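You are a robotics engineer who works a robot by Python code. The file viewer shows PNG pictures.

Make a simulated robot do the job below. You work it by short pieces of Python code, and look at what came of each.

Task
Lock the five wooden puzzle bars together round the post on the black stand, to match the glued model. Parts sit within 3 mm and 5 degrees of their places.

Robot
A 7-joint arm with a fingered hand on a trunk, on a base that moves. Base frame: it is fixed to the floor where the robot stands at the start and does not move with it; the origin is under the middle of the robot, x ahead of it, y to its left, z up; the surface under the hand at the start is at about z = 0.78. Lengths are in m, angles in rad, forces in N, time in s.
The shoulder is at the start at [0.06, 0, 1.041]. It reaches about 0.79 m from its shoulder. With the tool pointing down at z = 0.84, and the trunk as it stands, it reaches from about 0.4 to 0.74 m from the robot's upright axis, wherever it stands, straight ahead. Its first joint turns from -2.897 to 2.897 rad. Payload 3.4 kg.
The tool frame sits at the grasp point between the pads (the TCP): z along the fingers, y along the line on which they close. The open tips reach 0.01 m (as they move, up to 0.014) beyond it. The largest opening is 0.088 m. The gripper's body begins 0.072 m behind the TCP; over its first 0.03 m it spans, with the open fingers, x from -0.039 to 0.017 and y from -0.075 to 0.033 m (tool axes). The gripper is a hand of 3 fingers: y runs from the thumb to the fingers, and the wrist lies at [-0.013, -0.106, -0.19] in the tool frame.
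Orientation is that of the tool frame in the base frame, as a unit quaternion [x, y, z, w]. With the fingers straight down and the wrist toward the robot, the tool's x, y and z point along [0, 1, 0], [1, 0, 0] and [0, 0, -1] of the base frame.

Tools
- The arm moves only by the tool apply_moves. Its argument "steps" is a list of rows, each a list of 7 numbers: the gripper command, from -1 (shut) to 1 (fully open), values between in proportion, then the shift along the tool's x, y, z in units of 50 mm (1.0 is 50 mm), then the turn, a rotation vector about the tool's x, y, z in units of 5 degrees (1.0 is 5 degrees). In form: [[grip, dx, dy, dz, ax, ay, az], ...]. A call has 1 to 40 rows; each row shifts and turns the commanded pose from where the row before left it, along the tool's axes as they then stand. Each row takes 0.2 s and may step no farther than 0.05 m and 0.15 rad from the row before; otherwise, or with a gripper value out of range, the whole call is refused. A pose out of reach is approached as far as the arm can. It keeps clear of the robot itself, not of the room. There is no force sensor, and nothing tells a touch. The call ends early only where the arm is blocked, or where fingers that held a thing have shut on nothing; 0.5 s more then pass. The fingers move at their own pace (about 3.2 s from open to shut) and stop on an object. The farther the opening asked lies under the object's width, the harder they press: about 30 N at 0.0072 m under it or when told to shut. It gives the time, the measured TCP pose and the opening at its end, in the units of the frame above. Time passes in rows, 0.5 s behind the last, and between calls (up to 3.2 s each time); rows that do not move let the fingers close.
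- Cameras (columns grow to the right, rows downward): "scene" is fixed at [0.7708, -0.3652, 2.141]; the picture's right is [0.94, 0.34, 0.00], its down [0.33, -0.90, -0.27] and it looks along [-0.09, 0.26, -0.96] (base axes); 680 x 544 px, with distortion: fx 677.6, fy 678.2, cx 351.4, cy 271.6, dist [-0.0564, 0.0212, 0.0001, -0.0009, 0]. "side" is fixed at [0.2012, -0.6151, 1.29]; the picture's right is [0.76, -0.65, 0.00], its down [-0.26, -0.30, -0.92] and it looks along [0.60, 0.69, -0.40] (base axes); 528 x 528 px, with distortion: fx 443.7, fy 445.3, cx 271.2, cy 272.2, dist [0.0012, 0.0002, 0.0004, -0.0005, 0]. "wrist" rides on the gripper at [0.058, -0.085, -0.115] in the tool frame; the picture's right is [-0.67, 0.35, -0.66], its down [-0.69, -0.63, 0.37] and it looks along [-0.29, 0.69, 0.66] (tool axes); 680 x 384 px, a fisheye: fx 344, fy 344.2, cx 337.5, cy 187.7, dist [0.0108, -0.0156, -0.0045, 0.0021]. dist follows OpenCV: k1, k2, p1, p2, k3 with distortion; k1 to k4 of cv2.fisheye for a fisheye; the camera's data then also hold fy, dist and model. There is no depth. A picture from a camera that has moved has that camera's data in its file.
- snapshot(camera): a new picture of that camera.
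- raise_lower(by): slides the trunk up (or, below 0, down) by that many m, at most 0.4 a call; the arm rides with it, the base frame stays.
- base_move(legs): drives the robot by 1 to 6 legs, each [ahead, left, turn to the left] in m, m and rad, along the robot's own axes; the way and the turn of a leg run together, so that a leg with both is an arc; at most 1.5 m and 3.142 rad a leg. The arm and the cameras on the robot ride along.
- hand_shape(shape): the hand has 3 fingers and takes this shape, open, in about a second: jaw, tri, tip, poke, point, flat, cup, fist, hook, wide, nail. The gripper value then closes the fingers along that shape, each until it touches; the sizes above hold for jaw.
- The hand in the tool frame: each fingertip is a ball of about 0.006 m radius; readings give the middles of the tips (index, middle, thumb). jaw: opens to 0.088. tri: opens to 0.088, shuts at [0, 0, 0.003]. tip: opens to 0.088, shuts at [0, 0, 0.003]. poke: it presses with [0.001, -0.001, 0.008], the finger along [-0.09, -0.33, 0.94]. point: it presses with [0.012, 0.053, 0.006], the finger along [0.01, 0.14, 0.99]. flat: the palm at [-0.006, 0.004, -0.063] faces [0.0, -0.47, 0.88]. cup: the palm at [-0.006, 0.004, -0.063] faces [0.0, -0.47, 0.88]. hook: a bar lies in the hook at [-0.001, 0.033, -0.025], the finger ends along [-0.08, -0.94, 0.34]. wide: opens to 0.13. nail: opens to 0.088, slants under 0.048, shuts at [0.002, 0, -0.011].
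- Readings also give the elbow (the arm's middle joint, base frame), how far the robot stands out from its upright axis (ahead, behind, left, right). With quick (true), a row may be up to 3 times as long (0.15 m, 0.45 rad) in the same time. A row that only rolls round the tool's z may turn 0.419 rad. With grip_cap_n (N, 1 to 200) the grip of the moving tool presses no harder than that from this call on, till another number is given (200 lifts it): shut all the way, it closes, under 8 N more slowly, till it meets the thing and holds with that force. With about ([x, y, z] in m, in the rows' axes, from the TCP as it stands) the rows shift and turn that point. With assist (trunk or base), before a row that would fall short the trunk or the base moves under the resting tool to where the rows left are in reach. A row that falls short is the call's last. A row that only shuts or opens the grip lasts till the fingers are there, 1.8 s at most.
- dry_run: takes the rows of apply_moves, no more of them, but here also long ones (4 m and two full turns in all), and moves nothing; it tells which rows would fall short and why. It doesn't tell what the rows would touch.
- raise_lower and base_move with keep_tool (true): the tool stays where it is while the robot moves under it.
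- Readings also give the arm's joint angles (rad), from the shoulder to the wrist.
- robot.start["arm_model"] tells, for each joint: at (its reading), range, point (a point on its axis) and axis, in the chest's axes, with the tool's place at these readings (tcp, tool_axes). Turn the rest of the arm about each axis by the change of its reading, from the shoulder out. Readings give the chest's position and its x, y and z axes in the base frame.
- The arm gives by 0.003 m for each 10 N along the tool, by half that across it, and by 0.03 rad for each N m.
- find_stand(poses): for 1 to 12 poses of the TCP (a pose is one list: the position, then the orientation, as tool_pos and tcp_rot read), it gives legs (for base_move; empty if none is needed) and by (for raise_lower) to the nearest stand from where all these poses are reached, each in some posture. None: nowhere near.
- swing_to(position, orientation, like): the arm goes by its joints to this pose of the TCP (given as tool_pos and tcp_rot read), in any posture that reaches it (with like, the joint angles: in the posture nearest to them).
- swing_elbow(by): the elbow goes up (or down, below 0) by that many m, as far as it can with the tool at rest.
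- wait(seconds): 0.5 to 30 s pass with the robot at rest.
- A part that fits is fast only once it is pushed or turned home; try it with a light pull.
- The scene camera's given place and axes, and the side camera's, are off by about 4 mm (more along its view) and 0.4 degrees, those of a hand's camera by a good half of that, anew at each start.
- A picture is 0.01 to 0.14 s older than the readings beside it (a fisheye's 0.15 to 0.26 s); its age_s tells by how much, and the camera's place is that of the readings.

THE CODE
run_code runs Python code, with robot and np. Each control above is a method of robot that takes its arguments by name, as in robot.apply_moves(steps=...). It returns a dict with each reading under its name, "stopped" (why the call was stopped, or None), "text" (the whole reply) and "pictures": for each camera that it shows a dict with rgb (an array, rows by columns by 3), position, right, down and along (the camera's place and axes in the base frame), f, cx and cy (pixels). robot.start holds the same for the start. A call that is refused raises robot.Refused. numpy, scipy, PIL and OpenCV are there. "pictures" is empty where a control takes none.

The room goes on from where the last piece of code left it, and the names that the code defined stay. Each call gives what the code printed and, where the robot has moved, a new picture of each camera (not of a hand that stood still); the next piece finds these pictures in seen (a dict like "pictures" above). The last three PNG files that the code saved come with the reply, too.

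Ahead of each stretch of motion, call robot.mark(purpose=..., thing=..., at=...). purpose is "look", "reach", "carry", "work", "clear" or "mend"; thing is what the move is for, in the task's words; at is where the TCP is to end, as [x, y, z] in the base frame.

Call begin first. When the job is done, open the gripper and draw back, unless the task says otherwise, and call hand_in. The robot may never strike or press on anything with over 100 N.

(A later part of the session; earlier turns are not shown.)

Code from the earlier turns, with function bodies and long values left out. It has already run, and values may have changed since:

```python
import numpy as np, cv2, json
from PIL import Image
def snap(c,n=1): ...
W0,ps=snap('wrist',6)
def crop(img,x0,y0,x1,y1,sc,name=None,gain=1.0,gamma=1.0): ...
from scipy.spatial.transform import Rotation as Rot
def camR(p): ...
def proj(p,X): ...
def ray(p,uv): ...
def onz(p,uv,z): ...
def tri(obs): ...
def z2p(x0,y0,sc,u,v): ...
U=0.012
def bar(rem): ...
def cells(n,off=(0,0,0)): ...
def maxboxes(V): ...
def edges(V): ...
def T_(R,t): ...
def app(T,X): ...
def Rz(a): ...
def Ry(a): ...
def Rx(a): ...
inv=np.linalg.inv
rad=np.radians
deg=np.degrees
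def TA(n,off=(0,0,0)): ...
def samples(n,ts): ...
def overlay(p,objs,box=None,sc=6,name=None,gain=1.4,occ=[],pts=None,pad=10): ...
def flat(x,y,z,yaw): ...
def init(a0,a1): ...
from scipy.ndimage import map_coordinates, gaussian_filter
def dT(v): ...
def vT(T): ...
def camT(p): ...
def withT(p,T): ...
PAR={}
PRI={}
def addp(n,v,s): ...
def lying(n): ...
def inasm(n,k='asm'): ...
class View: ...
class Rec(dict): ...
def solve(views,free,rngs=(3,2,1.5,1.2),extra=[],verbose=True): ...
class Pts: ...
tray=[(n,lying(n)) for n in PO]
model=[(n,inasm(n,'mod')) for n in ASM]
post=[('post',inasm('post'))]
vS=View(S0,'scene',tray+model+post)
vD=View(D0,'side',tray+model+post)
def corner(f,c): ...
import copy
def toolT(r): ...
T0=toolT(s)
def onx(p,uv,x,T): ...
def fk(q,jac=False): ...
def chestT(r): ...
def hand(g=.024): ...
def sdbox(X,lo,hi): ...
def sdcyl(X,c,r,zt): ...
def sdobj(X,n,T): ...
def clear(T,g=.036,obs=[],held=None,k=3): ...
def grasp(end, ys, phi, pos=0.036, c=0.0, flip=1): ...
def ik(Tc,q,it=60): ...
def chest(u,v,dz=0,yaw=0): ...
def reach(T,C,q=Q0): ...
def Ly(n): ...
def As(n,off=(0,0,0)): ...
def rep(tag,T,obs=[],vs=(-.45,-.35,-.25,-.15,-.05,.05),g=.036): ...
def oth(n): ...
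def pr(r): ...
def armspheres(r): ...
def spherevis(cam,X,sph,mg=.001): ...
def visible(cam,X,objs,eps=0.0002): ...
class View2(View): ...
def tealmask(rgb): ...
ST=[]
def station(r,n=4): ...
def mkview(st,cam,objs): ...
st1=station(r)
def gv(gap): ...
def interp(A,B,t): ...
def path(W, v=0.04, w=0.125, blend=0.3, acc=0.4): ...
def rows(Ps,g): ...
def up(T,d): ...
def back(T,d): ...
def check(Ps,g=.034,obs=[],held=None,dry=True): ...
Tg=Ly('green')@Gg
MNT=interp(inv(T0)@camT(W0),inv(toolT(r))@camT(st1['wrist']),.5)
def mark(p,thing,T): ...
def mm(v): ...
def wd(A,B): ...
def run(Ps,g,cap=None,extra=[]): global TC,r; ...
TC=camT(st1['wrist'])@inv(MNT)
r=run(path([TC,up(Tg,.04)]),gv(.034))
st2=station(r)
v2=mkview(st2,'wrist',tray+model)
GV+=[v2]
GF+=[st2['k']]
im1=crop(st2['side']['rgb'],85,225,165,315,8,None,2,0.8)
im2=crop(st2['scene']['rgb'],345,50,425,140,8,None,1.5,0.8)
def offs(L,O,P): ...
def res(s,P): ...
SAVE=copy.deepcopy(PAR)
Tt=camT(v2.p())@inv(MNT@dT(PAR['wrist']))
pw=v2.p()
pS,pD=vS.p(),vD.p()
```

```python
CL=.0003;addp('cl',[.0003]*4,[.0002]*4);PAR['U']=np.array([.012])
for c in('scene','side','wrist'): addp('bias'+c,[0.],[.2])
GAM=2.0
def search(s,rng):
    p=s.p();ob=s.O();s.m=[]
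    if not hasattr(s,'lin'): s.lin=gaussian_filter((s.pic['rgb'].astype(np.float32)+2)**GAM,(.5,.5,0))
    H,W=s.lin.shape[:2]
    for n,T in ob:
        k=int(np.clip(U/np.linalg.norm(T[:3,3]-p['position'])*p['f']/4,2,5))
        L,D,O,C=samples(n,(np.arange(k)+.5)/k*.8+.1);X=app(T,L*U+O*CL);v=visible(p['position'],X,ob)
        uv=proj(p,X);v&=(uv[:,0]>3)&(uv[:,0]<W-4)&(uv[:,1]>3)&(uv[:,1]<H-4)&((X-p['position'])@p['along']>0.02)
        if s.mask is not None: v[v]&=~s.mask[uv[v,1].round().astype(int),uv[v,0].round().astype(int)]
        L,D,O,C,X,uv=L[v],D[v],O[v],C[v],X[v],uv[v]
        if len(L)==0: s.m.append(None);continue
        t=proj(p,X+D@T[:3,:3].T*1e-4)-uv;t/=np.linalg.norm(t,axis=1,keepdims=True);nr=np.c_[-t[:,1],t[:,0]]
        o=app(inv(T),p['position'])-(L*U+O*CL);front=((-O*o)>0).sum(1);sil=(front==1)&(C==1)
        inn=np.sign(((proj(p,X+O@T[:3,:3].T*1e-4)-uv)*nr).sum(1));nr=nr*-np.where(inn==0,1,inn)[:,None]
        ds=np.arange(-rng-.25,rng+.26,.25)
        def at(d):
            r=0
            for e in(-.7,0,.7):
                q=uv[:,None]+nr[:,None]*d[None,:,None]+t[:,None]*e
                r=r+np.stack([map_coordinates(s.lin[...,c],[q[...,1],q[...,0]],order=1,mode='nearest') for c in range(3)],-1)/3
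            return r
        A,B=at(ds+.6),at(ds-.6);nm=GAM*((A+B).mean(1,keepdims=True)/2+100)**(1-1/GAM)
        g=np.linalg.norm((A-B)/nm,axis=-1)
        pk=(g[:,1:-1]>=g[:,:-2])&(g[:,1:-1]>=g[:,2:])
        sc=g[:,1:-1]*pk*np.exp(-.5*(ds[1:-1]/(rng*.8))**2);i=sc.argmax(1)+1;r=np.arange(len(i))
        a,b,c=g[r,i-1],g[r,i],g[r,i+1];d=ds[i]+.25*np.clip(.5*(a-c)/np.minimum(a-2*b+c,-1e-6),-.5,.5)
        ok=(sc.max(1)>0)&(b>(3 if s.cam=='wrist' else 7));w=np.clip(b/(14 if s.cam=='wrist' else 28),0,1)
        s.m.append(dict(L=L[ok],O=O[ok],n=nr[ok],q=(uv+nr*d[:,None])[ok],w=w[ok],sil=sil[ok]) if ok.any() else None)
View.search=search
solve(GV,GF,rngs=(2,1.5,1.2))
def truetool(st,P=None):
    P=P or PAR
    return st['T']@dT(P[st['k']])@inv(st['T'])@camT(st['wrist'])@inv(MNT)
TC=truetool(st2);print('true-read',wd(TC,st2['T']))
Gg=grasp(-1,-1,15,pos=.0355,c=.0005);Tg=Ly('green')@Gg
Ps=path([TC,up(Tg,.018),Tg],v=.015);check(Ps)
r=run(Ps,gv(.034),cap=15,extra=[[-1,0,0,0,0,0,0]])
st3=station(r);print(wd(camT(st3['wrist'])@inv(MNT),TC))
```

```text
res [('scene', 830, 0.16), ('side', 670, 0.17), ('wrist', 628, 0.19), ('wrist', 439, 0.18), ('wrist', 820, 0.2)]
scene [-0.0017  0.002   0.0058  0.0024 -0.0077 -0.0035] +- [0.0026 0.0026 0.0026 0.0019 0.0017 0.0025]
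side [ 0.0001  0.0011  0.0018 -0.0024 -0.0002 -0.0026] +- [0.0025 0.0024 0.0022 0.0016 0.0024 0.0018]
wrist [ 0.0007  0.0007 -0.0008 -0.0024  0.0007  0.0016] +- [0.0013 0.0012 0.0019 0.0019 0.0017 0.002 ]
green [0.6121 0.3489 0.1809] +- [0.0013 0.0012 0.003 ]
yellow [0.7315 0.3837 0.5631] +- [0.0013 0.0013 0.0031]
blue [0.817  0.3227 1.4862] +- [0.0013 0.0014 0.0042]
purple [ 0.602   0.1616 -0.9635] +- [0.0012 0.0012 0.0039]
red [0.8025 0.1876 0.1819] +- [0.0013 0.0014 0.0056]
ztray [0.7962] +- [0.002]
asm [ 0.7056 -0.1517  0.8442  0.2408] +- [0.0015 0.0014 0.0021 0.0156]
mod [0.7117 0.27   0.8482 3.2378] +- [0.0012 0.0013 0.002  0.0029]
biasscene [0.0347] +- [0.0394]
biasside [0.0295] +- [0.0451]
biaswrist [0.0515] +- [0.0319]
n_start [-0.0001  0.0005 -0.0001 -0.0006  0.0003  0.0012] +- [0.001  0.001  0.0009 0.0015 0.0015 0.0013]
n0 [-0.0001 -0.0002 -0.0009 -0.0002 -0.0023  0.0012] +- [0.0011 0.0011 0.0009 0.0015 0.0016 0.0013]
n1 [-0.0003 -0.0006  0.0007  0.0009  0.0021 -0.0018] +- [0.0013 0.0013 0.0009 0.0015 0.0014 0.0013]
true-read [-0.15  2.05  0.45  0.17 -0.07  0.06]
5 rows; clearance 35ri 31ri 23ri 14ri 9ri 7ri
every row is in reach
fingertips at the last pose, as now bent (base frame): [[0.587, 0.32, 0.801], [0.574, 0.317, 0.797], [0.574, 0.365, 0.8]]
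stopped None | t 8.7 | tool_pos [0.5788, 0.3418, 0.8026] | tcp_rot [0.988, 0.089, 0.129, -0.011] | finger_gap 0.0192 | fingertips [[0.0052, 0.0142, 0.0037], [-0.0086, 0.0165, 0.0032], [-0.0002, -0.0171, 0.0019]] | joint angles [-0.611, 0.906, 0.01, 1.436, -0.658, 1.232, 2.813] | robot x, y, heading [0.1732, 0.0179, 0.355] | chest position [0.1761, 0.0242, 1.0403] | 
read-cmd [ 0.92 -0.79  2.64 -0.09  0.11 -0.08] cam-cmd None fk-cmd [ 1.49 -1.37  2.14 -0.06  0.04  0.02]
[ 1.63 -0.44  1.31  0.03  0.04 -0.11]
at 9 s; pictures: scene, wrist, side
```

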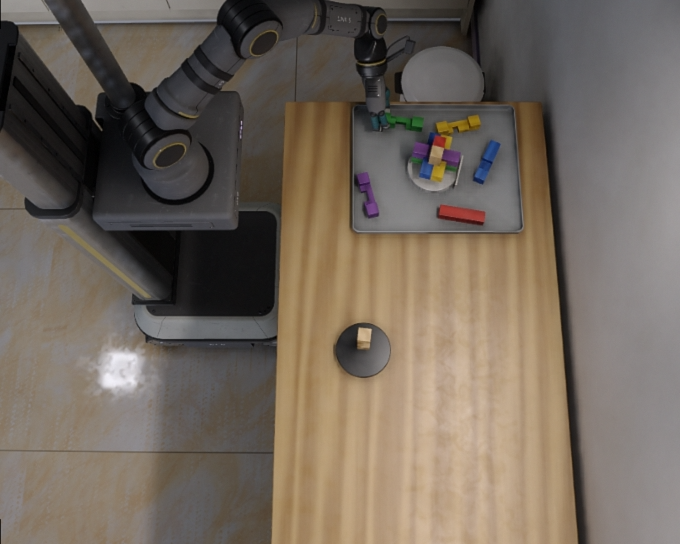

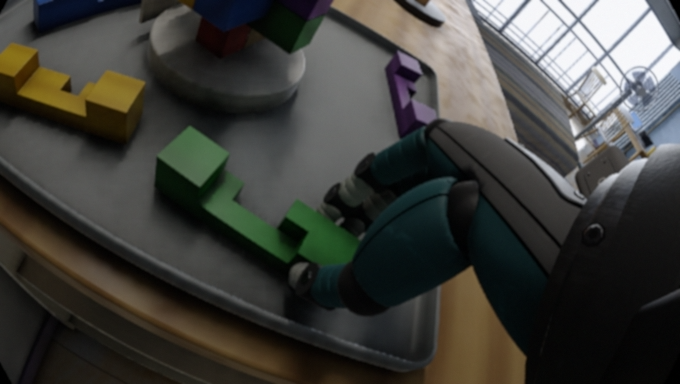

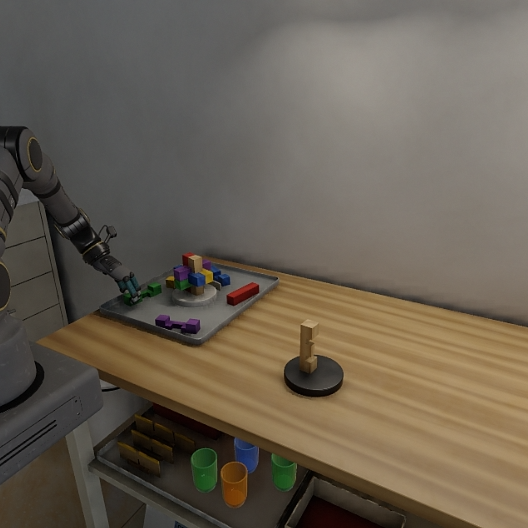

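```python
HB={}
def hold(n,T,key=None,sg=[.004]*3+[.15]*3):
    key=key or 'h%d'%len(HB);HB[key]=T.copy();addp(key,np.zeros(6),sg);return key
def Hh(key,P=None): return HB[key]@dT((P or PAR)[key])
def inhand(st,key): return lambda P:truetool(st,P)@Hh(key,P)
def free(key): return lambda P:Hh(key,P)
def station(r,n=4):
    st=dict(r=r,k='n%d'%len(ST),T=toolT(r),cmd=TC.copy());addp(st['k'],np.zeros(6),[.0012]*3+[.002]*3)
    st['wrist']=snap('wrist',n)[0];st['side']=snap('side',2)[0];st['scene']=snap('scene',2)[0];st['sph']=armspheres(r);ST.append(st);return st
PRI[st3['k']]=(np.zeros(6),np.array([.0012]*3+[.002]*3))
rest=[o for o in tray if o[0]!='green']
v3=mkview(st3,'wrist',rest+model);solve([v3],[st3['k']],rngs=(10,8,6,4,3,2,1.5))
hk=hold('green',inv(Gg)@T_(np.eye(3),[-.0355,0,0])@flat(0,0,0,rad(9))@T_(np.eye(3),[.0355,0,0]))
v3h=mkview(st3,'wrist',[('green',inhand(st3,hk))]);solve([v3h],[hk],rngs=(12,10,8,6,4,3,2,1.5))
print('bar vs before',wd(truetool(st3)@Hh(hk),Ly('green')));print('true-cmd',wd(truetool(st3),TC))
print('tips in bar',app(inv(Hh(hk)),r['fingertips']))
v3h.show('a.png',pad=30,gain=2)
```

```text
res [('wrist', 445, 0.21)]
n2 [-0.0005 -0.0015 -0.0005 -0.0003  0.002  -0.    ] +- [0.0001 0.0001 0.0002 0.001  0.0009 0.0006]
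res [('wrist', 169, 0.18)]
h0 [-0.0013 -0.0044 -0.0012  0.0038  0.01   -0.1443] +- [0.0001 0.0002 0.0002 0.0065 0.005  0.0036]
bar vs before [-0.4   1.66  0.51  0.1   0.53  0.62]
true-cmd [ 0.79  0.96  1.67  0.03 -0.08 -0.11]
tips in bar [[-0.028  -0.0148  0.0025]
 [-0.0415 -0.0169 -0.0007]
 [-0.0333  0.0166  0.0027]]
at 9 s; pictures: a.png
```

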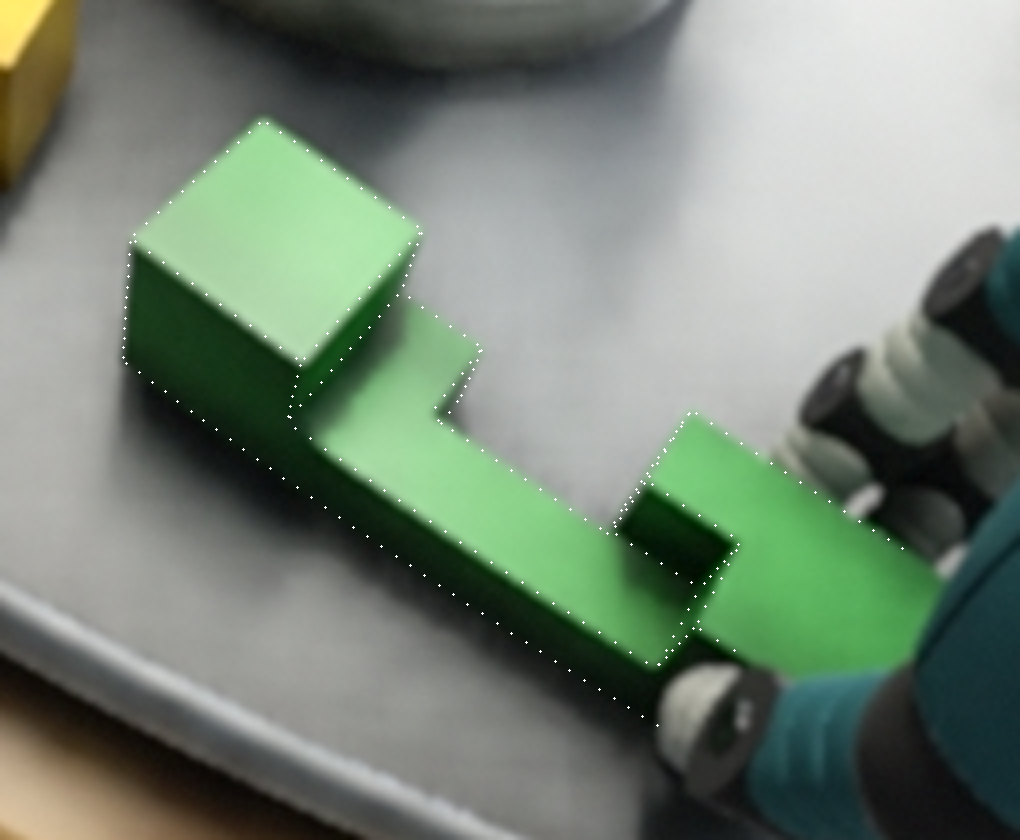

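```python
TC=truetool(st3)
def tgt(n,off,key): return As(n,np.array(off))@inv(Hh(key))
Tp=tgt('green',[0,-.024,0],hk)
W=[TC,up(TC,[-.01,0,.125]),tgt('green',[0,-.034,.10],hk),Tp]
Ps=path(W,v=[.035,.045,.03],blend=.35);check(Ps,g=.022,held=('green',Hh(hk)))
```

```text
20 rows; clearance 4ta 18ta 37ri 43mo 47mo 38mo 34mo 33mo 56mo 87mo 119ri 124ri 110po 74po 40po 27po 19po 18po 16po 13po 12po
every row is in reach
fingertips at the last pose, as now bent (base frame): [[0.688, -0.198, 0.837], [0.675, -0.202, 0.833], [0.676, -0.169, 0.837]]
at 9 s; pictures: scene, wrist, side
```

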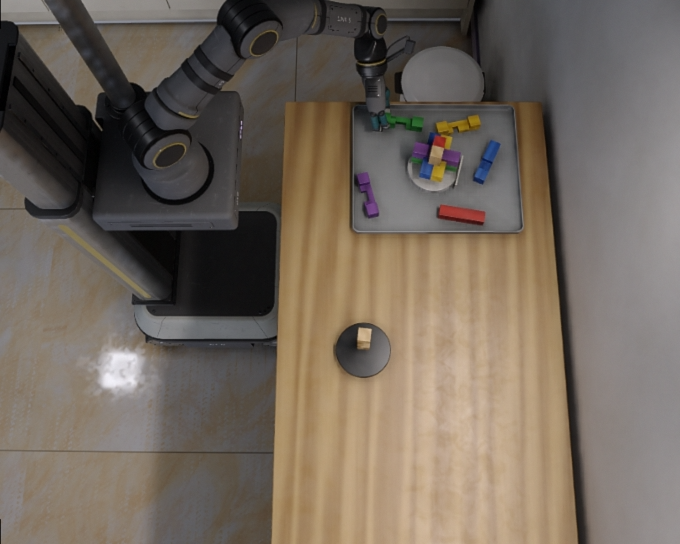

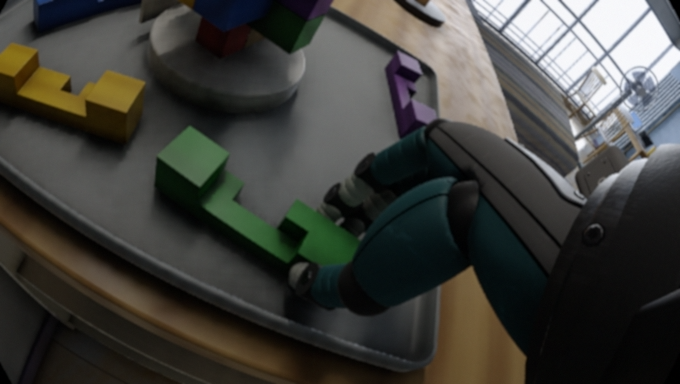

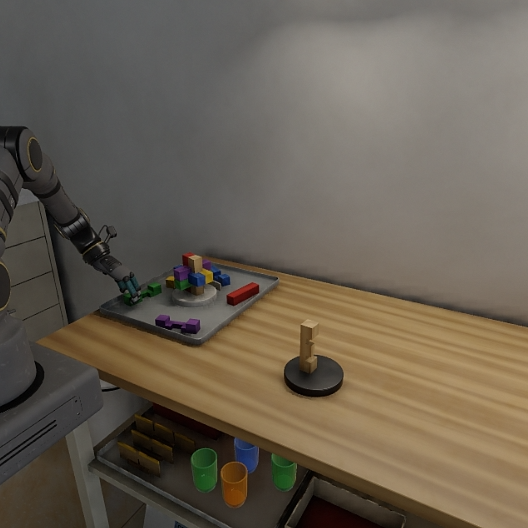

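```python
W=[TC,up(TC,[-.01,0,.125]),tgt('green',[0,-.038,.108],hk),Tp]
Ps=path(W,v=[.035,.045,.028],blend=.35)
mark('carry','green puzzle bar',tgt('green',[0,0,0],hk))
r=run(Ps,-1);st4=station(r,6);print(wd(camT(st4['wrist'])@inv(MNT),TC))
hk1=hold('green',Hh(hk))
ob=post+[('green',inhand(st4,hk1))]
v4=mkview(st4,'wrist',ob);v4d=mkview(st4,'side',ob);v4s=mkview(st4,'scene',ob)
v4.show('a.png',pad=30,gain=1.6);v4d.show('b.png')
```

```text
stopped None | t 14.1 | tool_pos [0.6794, -0.1862, 0.839] | tcp_rot [0.985, 0.114, 0.132, -0.013] | finger_gap 0.017 | fingertips [[0.0043, 0.0142, 0.0042], [-0.01, 0.0139, 0.0033], [0.001, -0.0166, 0.003]] | joint angles [0.229, 0.654, -0.572, 1.904, -0.745, 0.173, 1.881] | robot x, y, heading [0.1732, 0.0179, 0.355] | chest position [0.1758, 0.0225, 1.042] | 
read-cmd [ 0.82 -2.62  2.14 -0.16  0.32  0.11] cam-cmd None fk-cmd [ 2.1  -3.09  4.23 -0.13  0.23  0.12]
[ 0.87 -1.5   2.14 -0.17  0.3  -0.05]
at 14 s; pictures: scene, wrist, side, a.png, b.png
```

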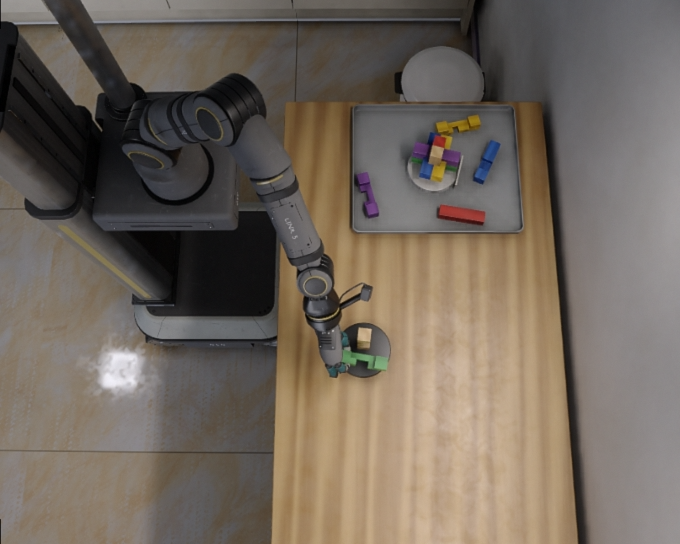

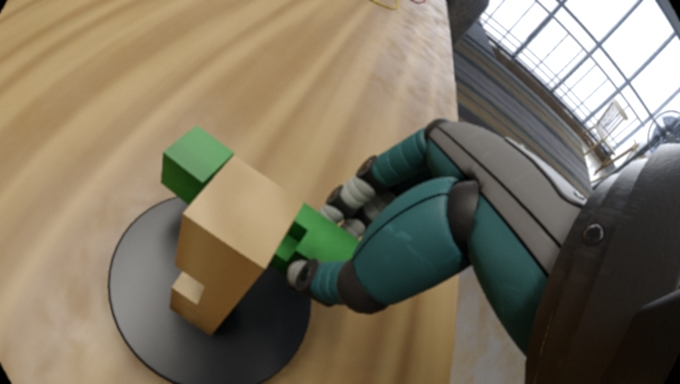

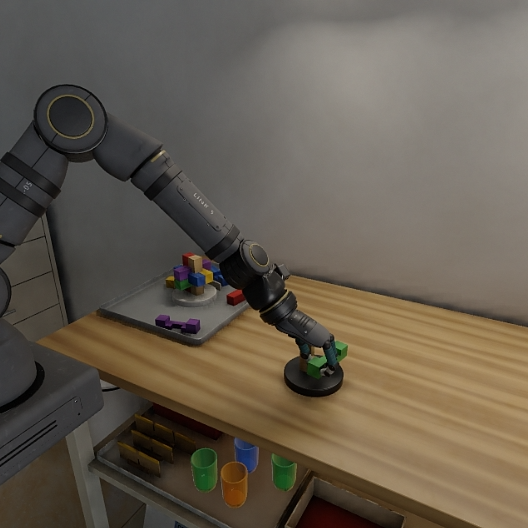

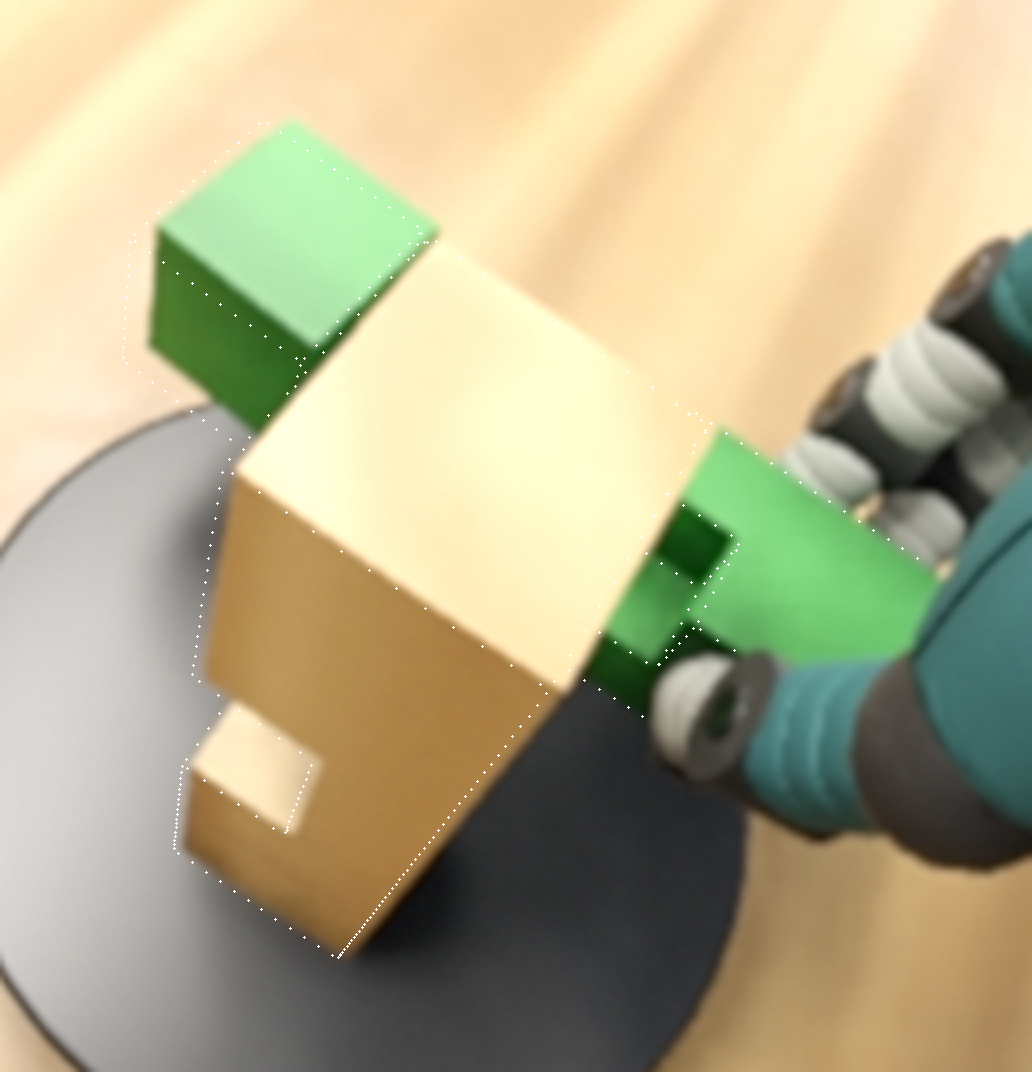

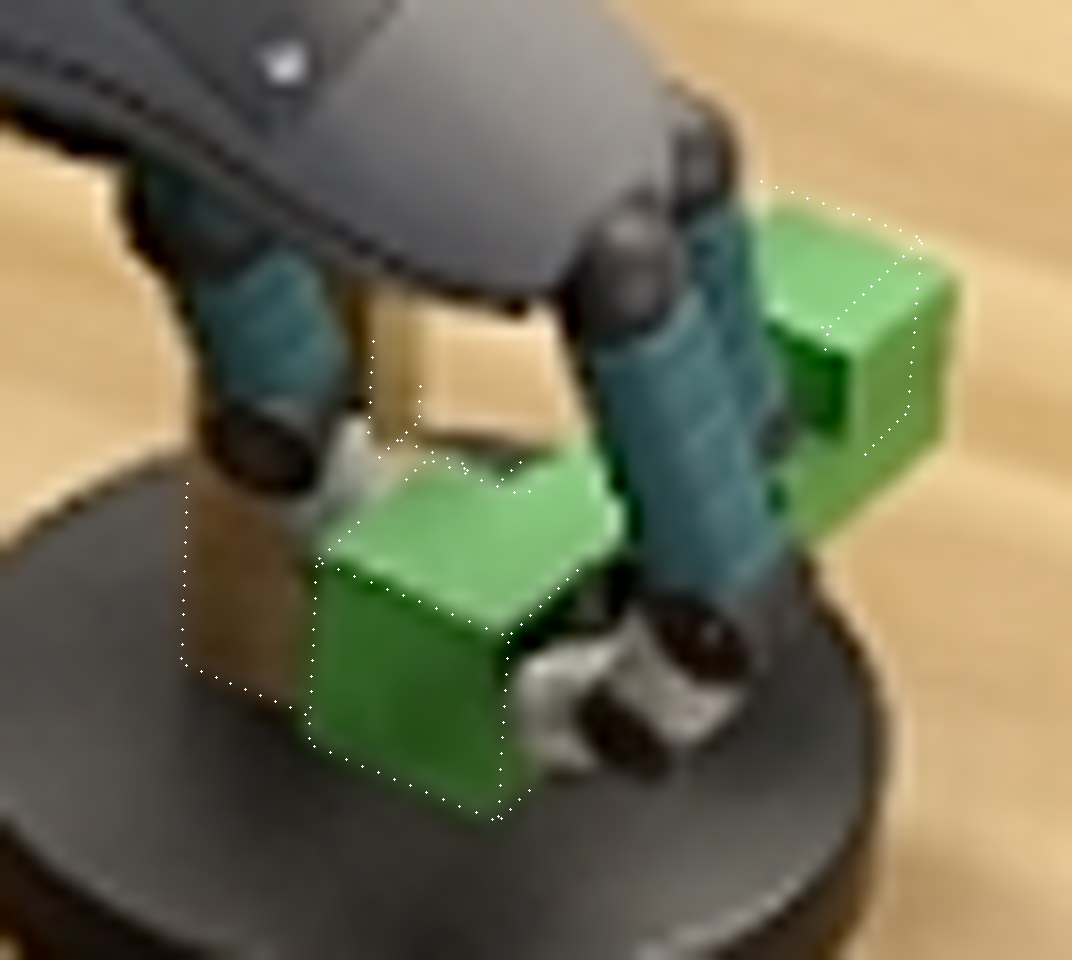

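```python
v4p=mkview(st4,'wrist',ob)
solve([v4,v4d,v4s],[st4['k'],hk1],rngs=(8,6,4,3,2,1.5))
GV+=[v3,v4,v4d,v4s];GF+=[st3['k'],st4['k'],hk1]
solve(GV,GF,rngs=(2,2,1.5,1.2))
def err(n,T): 
    E=inv(flat(*PAR['asm']))@T;return wd(E,TA(n))
print('green vs place',err('green',truetool(st4)@Hh(hk1)));print('true-cmd',wd(truetool(st4),TC))
v4.show('a.png',pad=30,gain=1.2);v4d.show('b.png');v4s.show('c.png',gain=1.1)
```

```text
res [('wrist', 258, 0.14), ('side', 56, 0.18), ('scene', 166, 0.2)]
n3 [ 0.0007 -0.0004  0.0003  0.0008  0.0002  0.0003] +- [0.0001 0.0001 0.0002 0.0012 0.0008 0.0016]
h1 [-0.0002 -0.0021 -0.0013  0.0173  0.0368 -0.0651] +- [0.0001 0.0001 0.0002 0.0057 0.0041 0.003 ]
res [('scene', 831, 0.16), ('side', 671, 0.17), ('wrist', 631, 0.19), ('wrist', 437, 0.19), ('wrist', 819, 0.2), ('wrist', 436, 0.2), ('wrist', 252, 0.13), ('side', 55, 0.16), ('scene', 159, 0.18)]
scene [-0.0018  0.002   0.0051  0.0023 -0.008  -0.0024] +- [0.0023 0.0025 0.0023 0.0018 0.0016 0.0019]
side [-0.0006  0.0011  0.0011 -0.0025  0.0006 -0.0021] +- [0.002  0.0021 0.0018 0.0015 0.0021 0.0016]
wrist [ 0.001   0.001  -0.0013 -0.0028  0.0006  0.0024] +- [0.0011 0.001  0.0016 0.0014 0.0013 0.0016]
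green [0.612  0.3484 0.1801] +- [0.001  0.001  0.0026]
yellow [0.7313 0.3832 0.5621] +- [0.0011 0.001  0.0024]
blue [0.8168 0.3222 1.4849] +- [0.001  0.0011 0.0038]
purple [ 0.6017  0.1612 -0.9636] +- [0.0009 0.0009 0.0031]
red [0.8022 0.187  0.181 ] +- [0.001  0.0011 0.0054]
ztray [0.7964] +- [0.0018]
asm [ 0.705  -0.1521  0.8445  0.2438] +- [0.001  0.0011 0.0018 0.0045]
mod [0.7114 0.2695 0.8484 3.2366] +- [0.001  0.001  0.0018 0.0024]
biasscene [0.0261] +- [0.0361]
biasside [0.0323] +- [0.0436]
biaswrist [0.0427] +- [0.0284]
n_start [-0.0001  0.0007  0.0001 -0.0006 -0.0001  0.0013] +- [0.001  0.001  0.0008 0.0015 0.0014 0.0012]
n0 [-0.0002 -0.     -0.0008 -0.0002 -0.0023  0.0012] +- [0.0011 0.0011 0.0008 0.0015 0.0016 0.0012]
n1 [-0.0003  0.0002  0.0009  0.0006  0.0016 -0.0016] +- [0.0008 0.0007 0.0007 0.0012 0.0012 0.0011]
n2 [-0.0004 -0.0008 -0.0004 -0.0005  0.0014  0.0001] +- [0.0008 0.0007 0.0007 0.0013 0.0013 0.0011]
n3 [ 0.0003  0.0002  0.0003  0.0008 -0.0005 -0.0002] +- [0.0009 0.0008 0.0008 0.0014 0.0012 0.0018]
h1 [-0.0005 -0.0017 -0.001   0.0171  0.0351 -0.0649] +- [0.0009 0.001  0.0018 0.0058 0.0044 0.0037]
green vs place [  0.85 -27.38   0.45   0.92   2.37  -3.92]
true-cmd [ 1.24 -1.66  1.96 -0.14  0.34 -0.02]
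at 14 s; pictures: a.png, b.png, c.png
```

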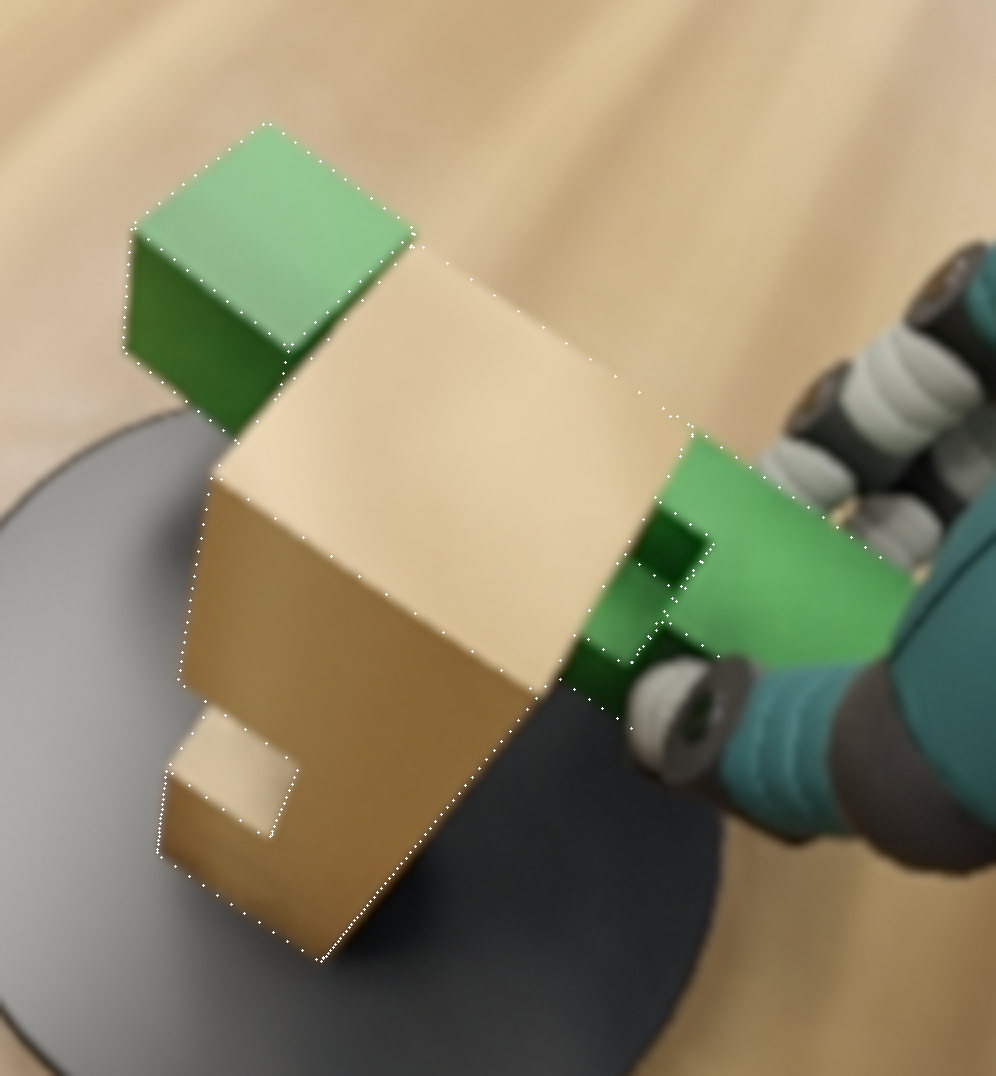

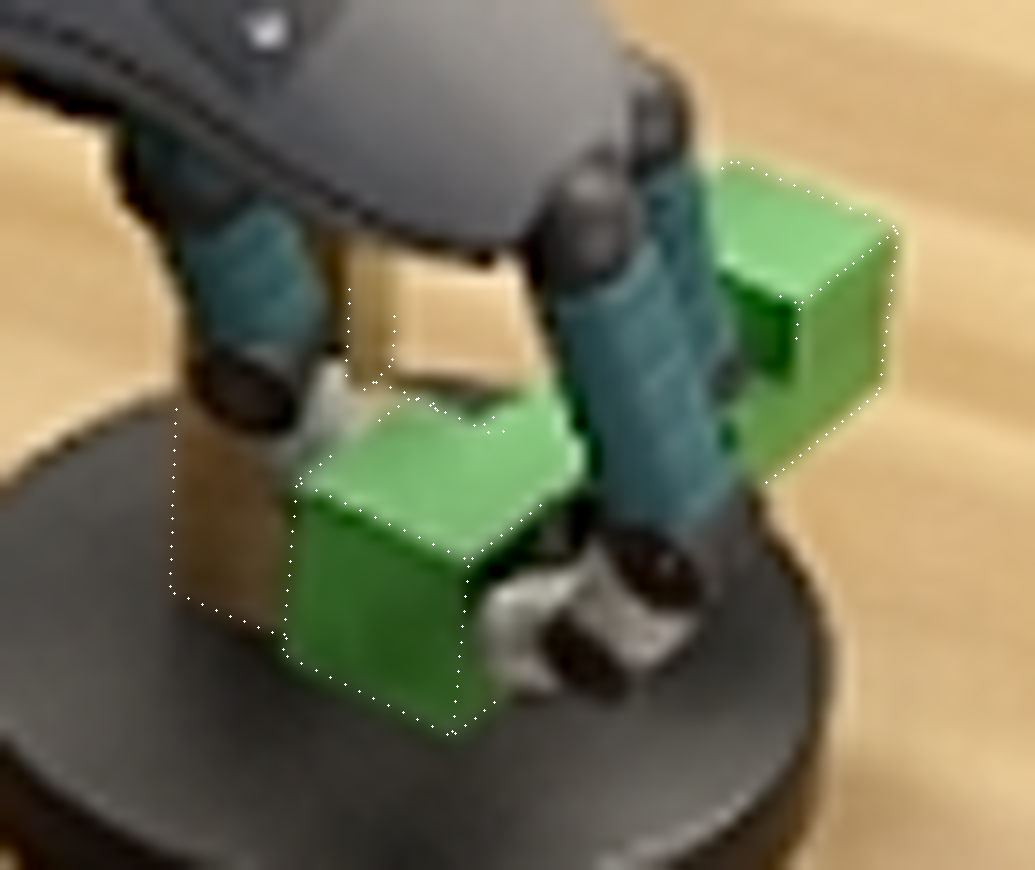

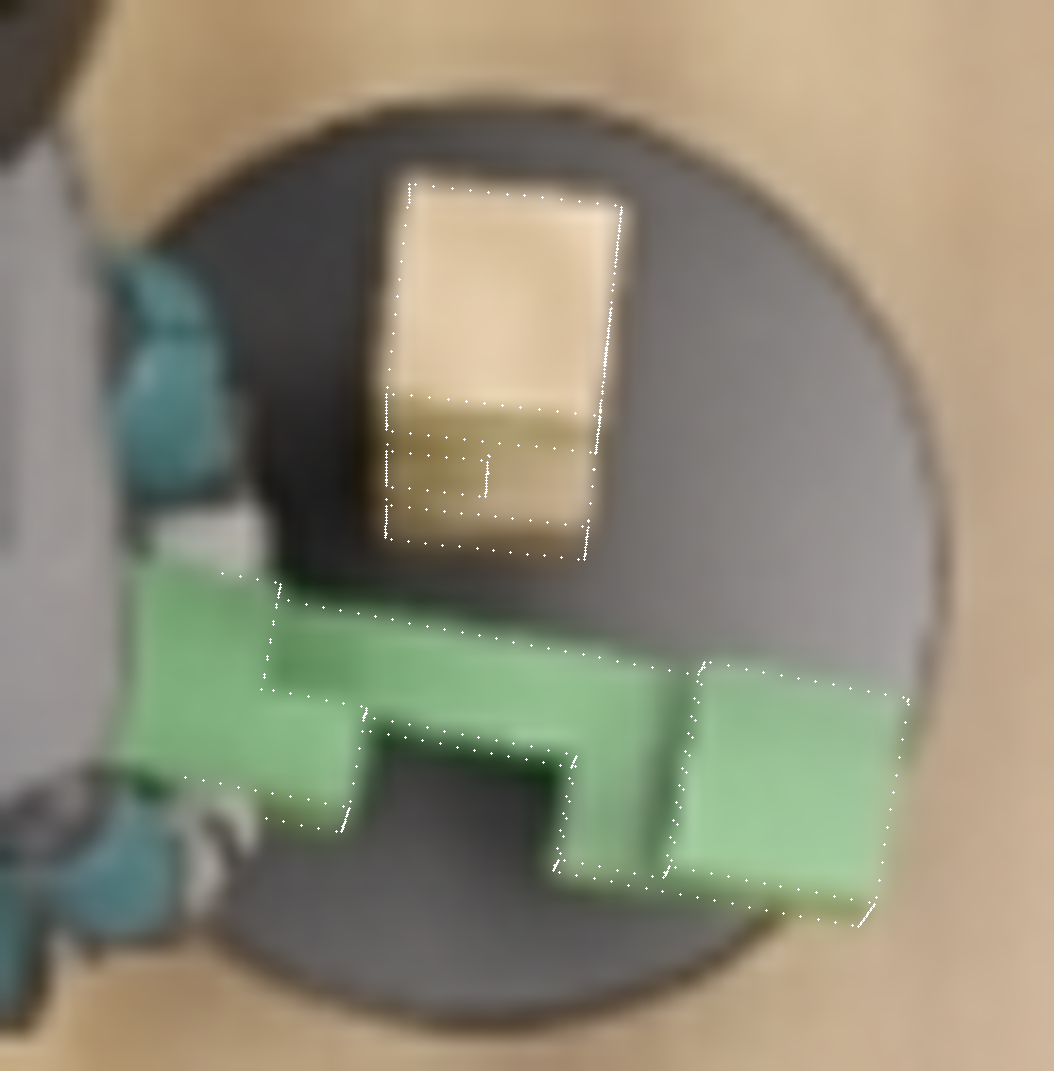

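```python
def measure(n,key,static,sk=[],rngs=(6,4,3,2,1.5,1.2),show=True,cams=('wrist','side','scene'),st=None):
    global LV,LS
    st=st or station(r,6);k=hold(n,Hh(key)) if n else None
    ob=static+([(n,inhand(st,k))] if n else []);LV=[mkview(st,c,ob) for c in cams];LS=st
    solve(LV,[st['k']]+([k] if n else [])+sk,rngs=rngs,verbose=[st['k'],k]);st['views']=LV
    if n: print(n,'vs place',err(n,truetool(st)@Hh(k)),'slip',mm(PAR[k]))
    print('true-cmd',wd(truetool(st),st['cmd']),'true-read',wd(truetool(st),st['T']))
    if show: showlv()
    return k
def showlv(only=None):
    ims=[]
    for v in LV:
        try:
            if v.cam=='wrist': v.show('a.png',pad=25,gain=1.3,sc=1000,only=only)
            else: ims.append(v.show(sc=700,gain=1.2,only=only))
        except Exception as e: print(v.cam,'not seen')
    if ims:
        h=max(i.shape[0] for i in ims);Image.fromarray(np.hstack([np.pad(i,((0,h-i.shape[0]),(0,0),(0,0))) for i in ims])).save('b.png')
TC=truetool(st4);hk=hk1
r=run(path([TC,tgt('green',[0,-.0145,0],hk)],v=.01,w=.05),-1)
hk=measure('green',hk,post)
```

```text
stopped None | t 15.5 | tool_pos [0.6769, -0.1745, 0.836] | tcp_rot [0.976, 0.149, 0.155, -0.012] | finger_gap 0.0163 | fingertips [[0.0043, 0.0142, 0.0042], [-0.01, 0.0139, 0.0033], [-0.0008, -0.0168, 0.0026]] | joint angles [0.087, 0.688, -0.73, 1.988, -0.764, 0.005, 1.936] | robot x, y, heading [0.1732, 0.0179, 0.355] | chest position [0.1758, 0.0225, 1.042] | 
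read-cmd [ 0.71  0.64 -0.99 -0.03 -0.29  0.23] cam-cmd None fk-cmd [ 0.33 -2.46  1.62 -0.04 -0.25  0.13]
res [('wrist', 316, 0.18), ('side', 49, 0.24), ('scene', 150, 0.23)]
n4 [-0.0006  0.0008  0.0008 -0.0002 -0.0002  0.0032] +- [0.0001 0.0001 0.0002 0.0013 0.0008 0.0015]
h2 [-0.0009  0.0018 -0.0005 -0.0191  0.0065  0.0472] +- [0.0001 0.0001 0.0002 0.0053 0.0044 0.003 ]
green vs place [  0.39 -12.01  -0.85  -1.06   0.18   2.79] slip [-0.85  1.78 -0.48 -1.1   0.37  2.7 ]
true-cmd [ 1.03  0.93 -0.48  0.09 -0.18  0.09] true-read [ 0.32  0.29  0.51  0.12  0.12 -0.14]
at 16 s; pictures: scene, wrist, side, a.png, b.png
```

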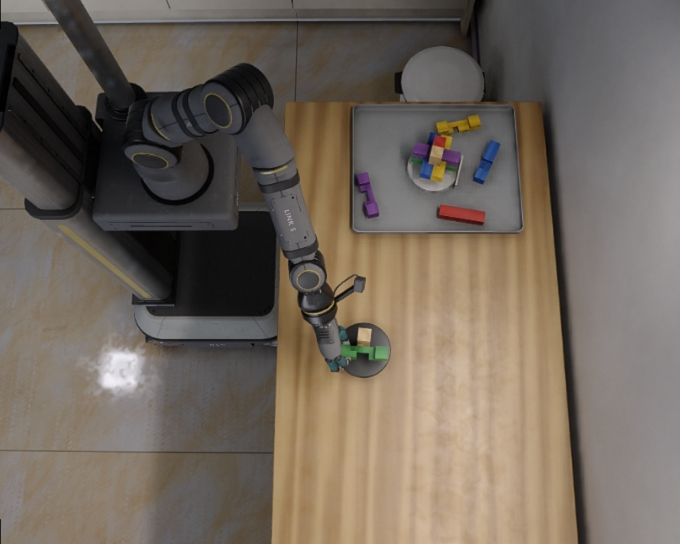

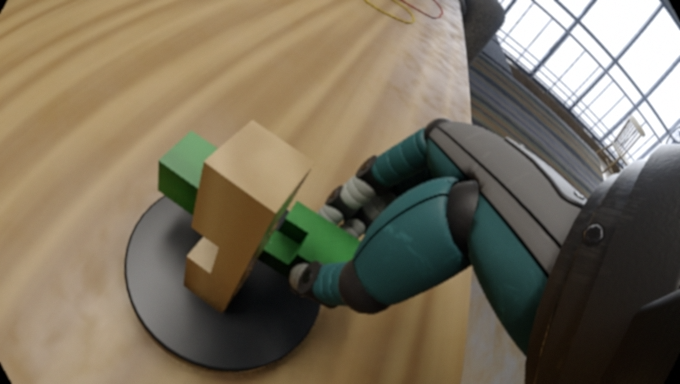

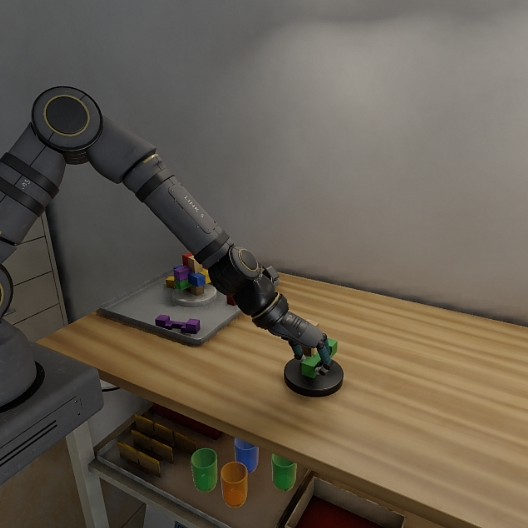

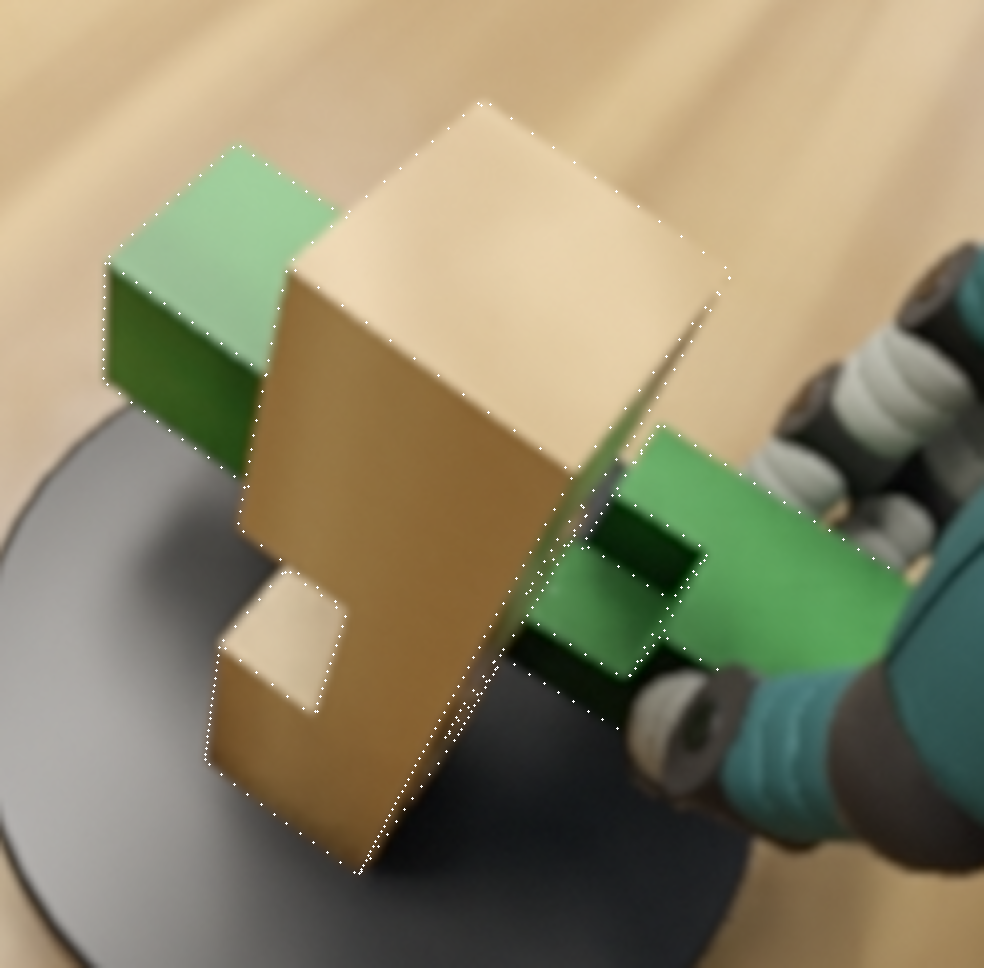

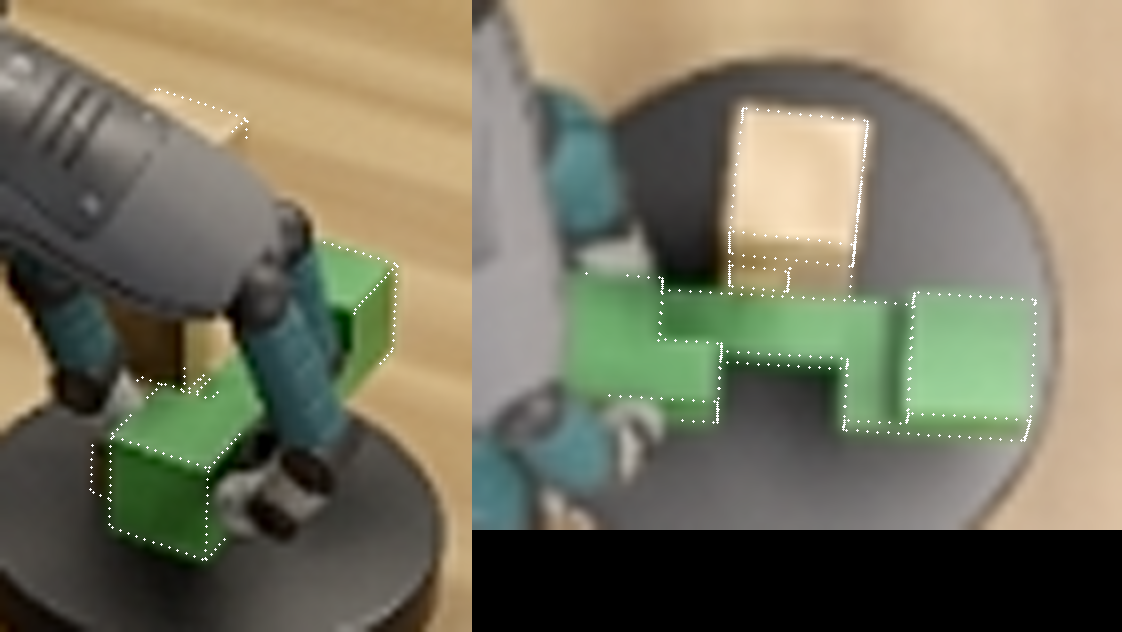

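```python
TC=truetool(LS)
r=run([TC,tgt('green',[0,-.0128,.0001],hk),tgt('green',[0,-.0125,.0001],hk),tgt('green',[0,-.0115,.0001],hk),tgt('green',[0,-.010,.0001],hk),tgt('green',[0,-.0085,.0001],hk)],-1)
hk=measure('green',hk,post)
```

```text
stopped None | t 17.0 | tool_pos [0.6741, -0.1709, 0.8374] | tcp_rot [0.98, 0.123, 0.157, -0.018] | finger_gap 0.0163 | fingertips [[0.0043, 0.0142, 0.0042], [-0.01, 0.0139, 0.0033], [-0.0008, -0.0168, 0.0026]] | joint angles [0.098, 0.667, -0.698, 1.988, -0.742, 0.056, 1.951] | robot x, y, heading [0.1732, 0.0179, 0.355] | chest position [0.1758, 0.0225, 1.042] | 
read-cmd [-1.43 -1.44  0.08 -0.04 -0.21  0.05] cam-cmd None fk-cmd [-0.67 -3.44  1.44  0.03 -0.18  0.12]
res [('wrist', 308, 0.22), ('side', 50, 0.2), ('scene', 148, 0.22)]
n5 [-0.0001 -0.0003 -0.0002  0.0013 -0.0017  0.0004] +- [0.0001 0.0001 0.0002 0.0013 0.0009 0.0016]
h3 [ 0.0001 -0.0001 -0.0001 -0.0029 -0.0061  0.0043] +- [0.0001 0.0001 0.0002 0.0055 0.0042 0.0029]
green vs place [-0.74 -9.41 -0.45 -0.11 -0.52  0.24] slip [ 0.06 -0.14 -0.13 -0.17 -0.35  0.25]
true-cmd [-0.6  -0.94 -0.52  0.1  -0.15 -0.01] true-read [ 0.83  0.5  -0.6   0.14  0.06 -0.06]
at 17 s; pictures: scene, wrist, side, a.png, b.png
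```

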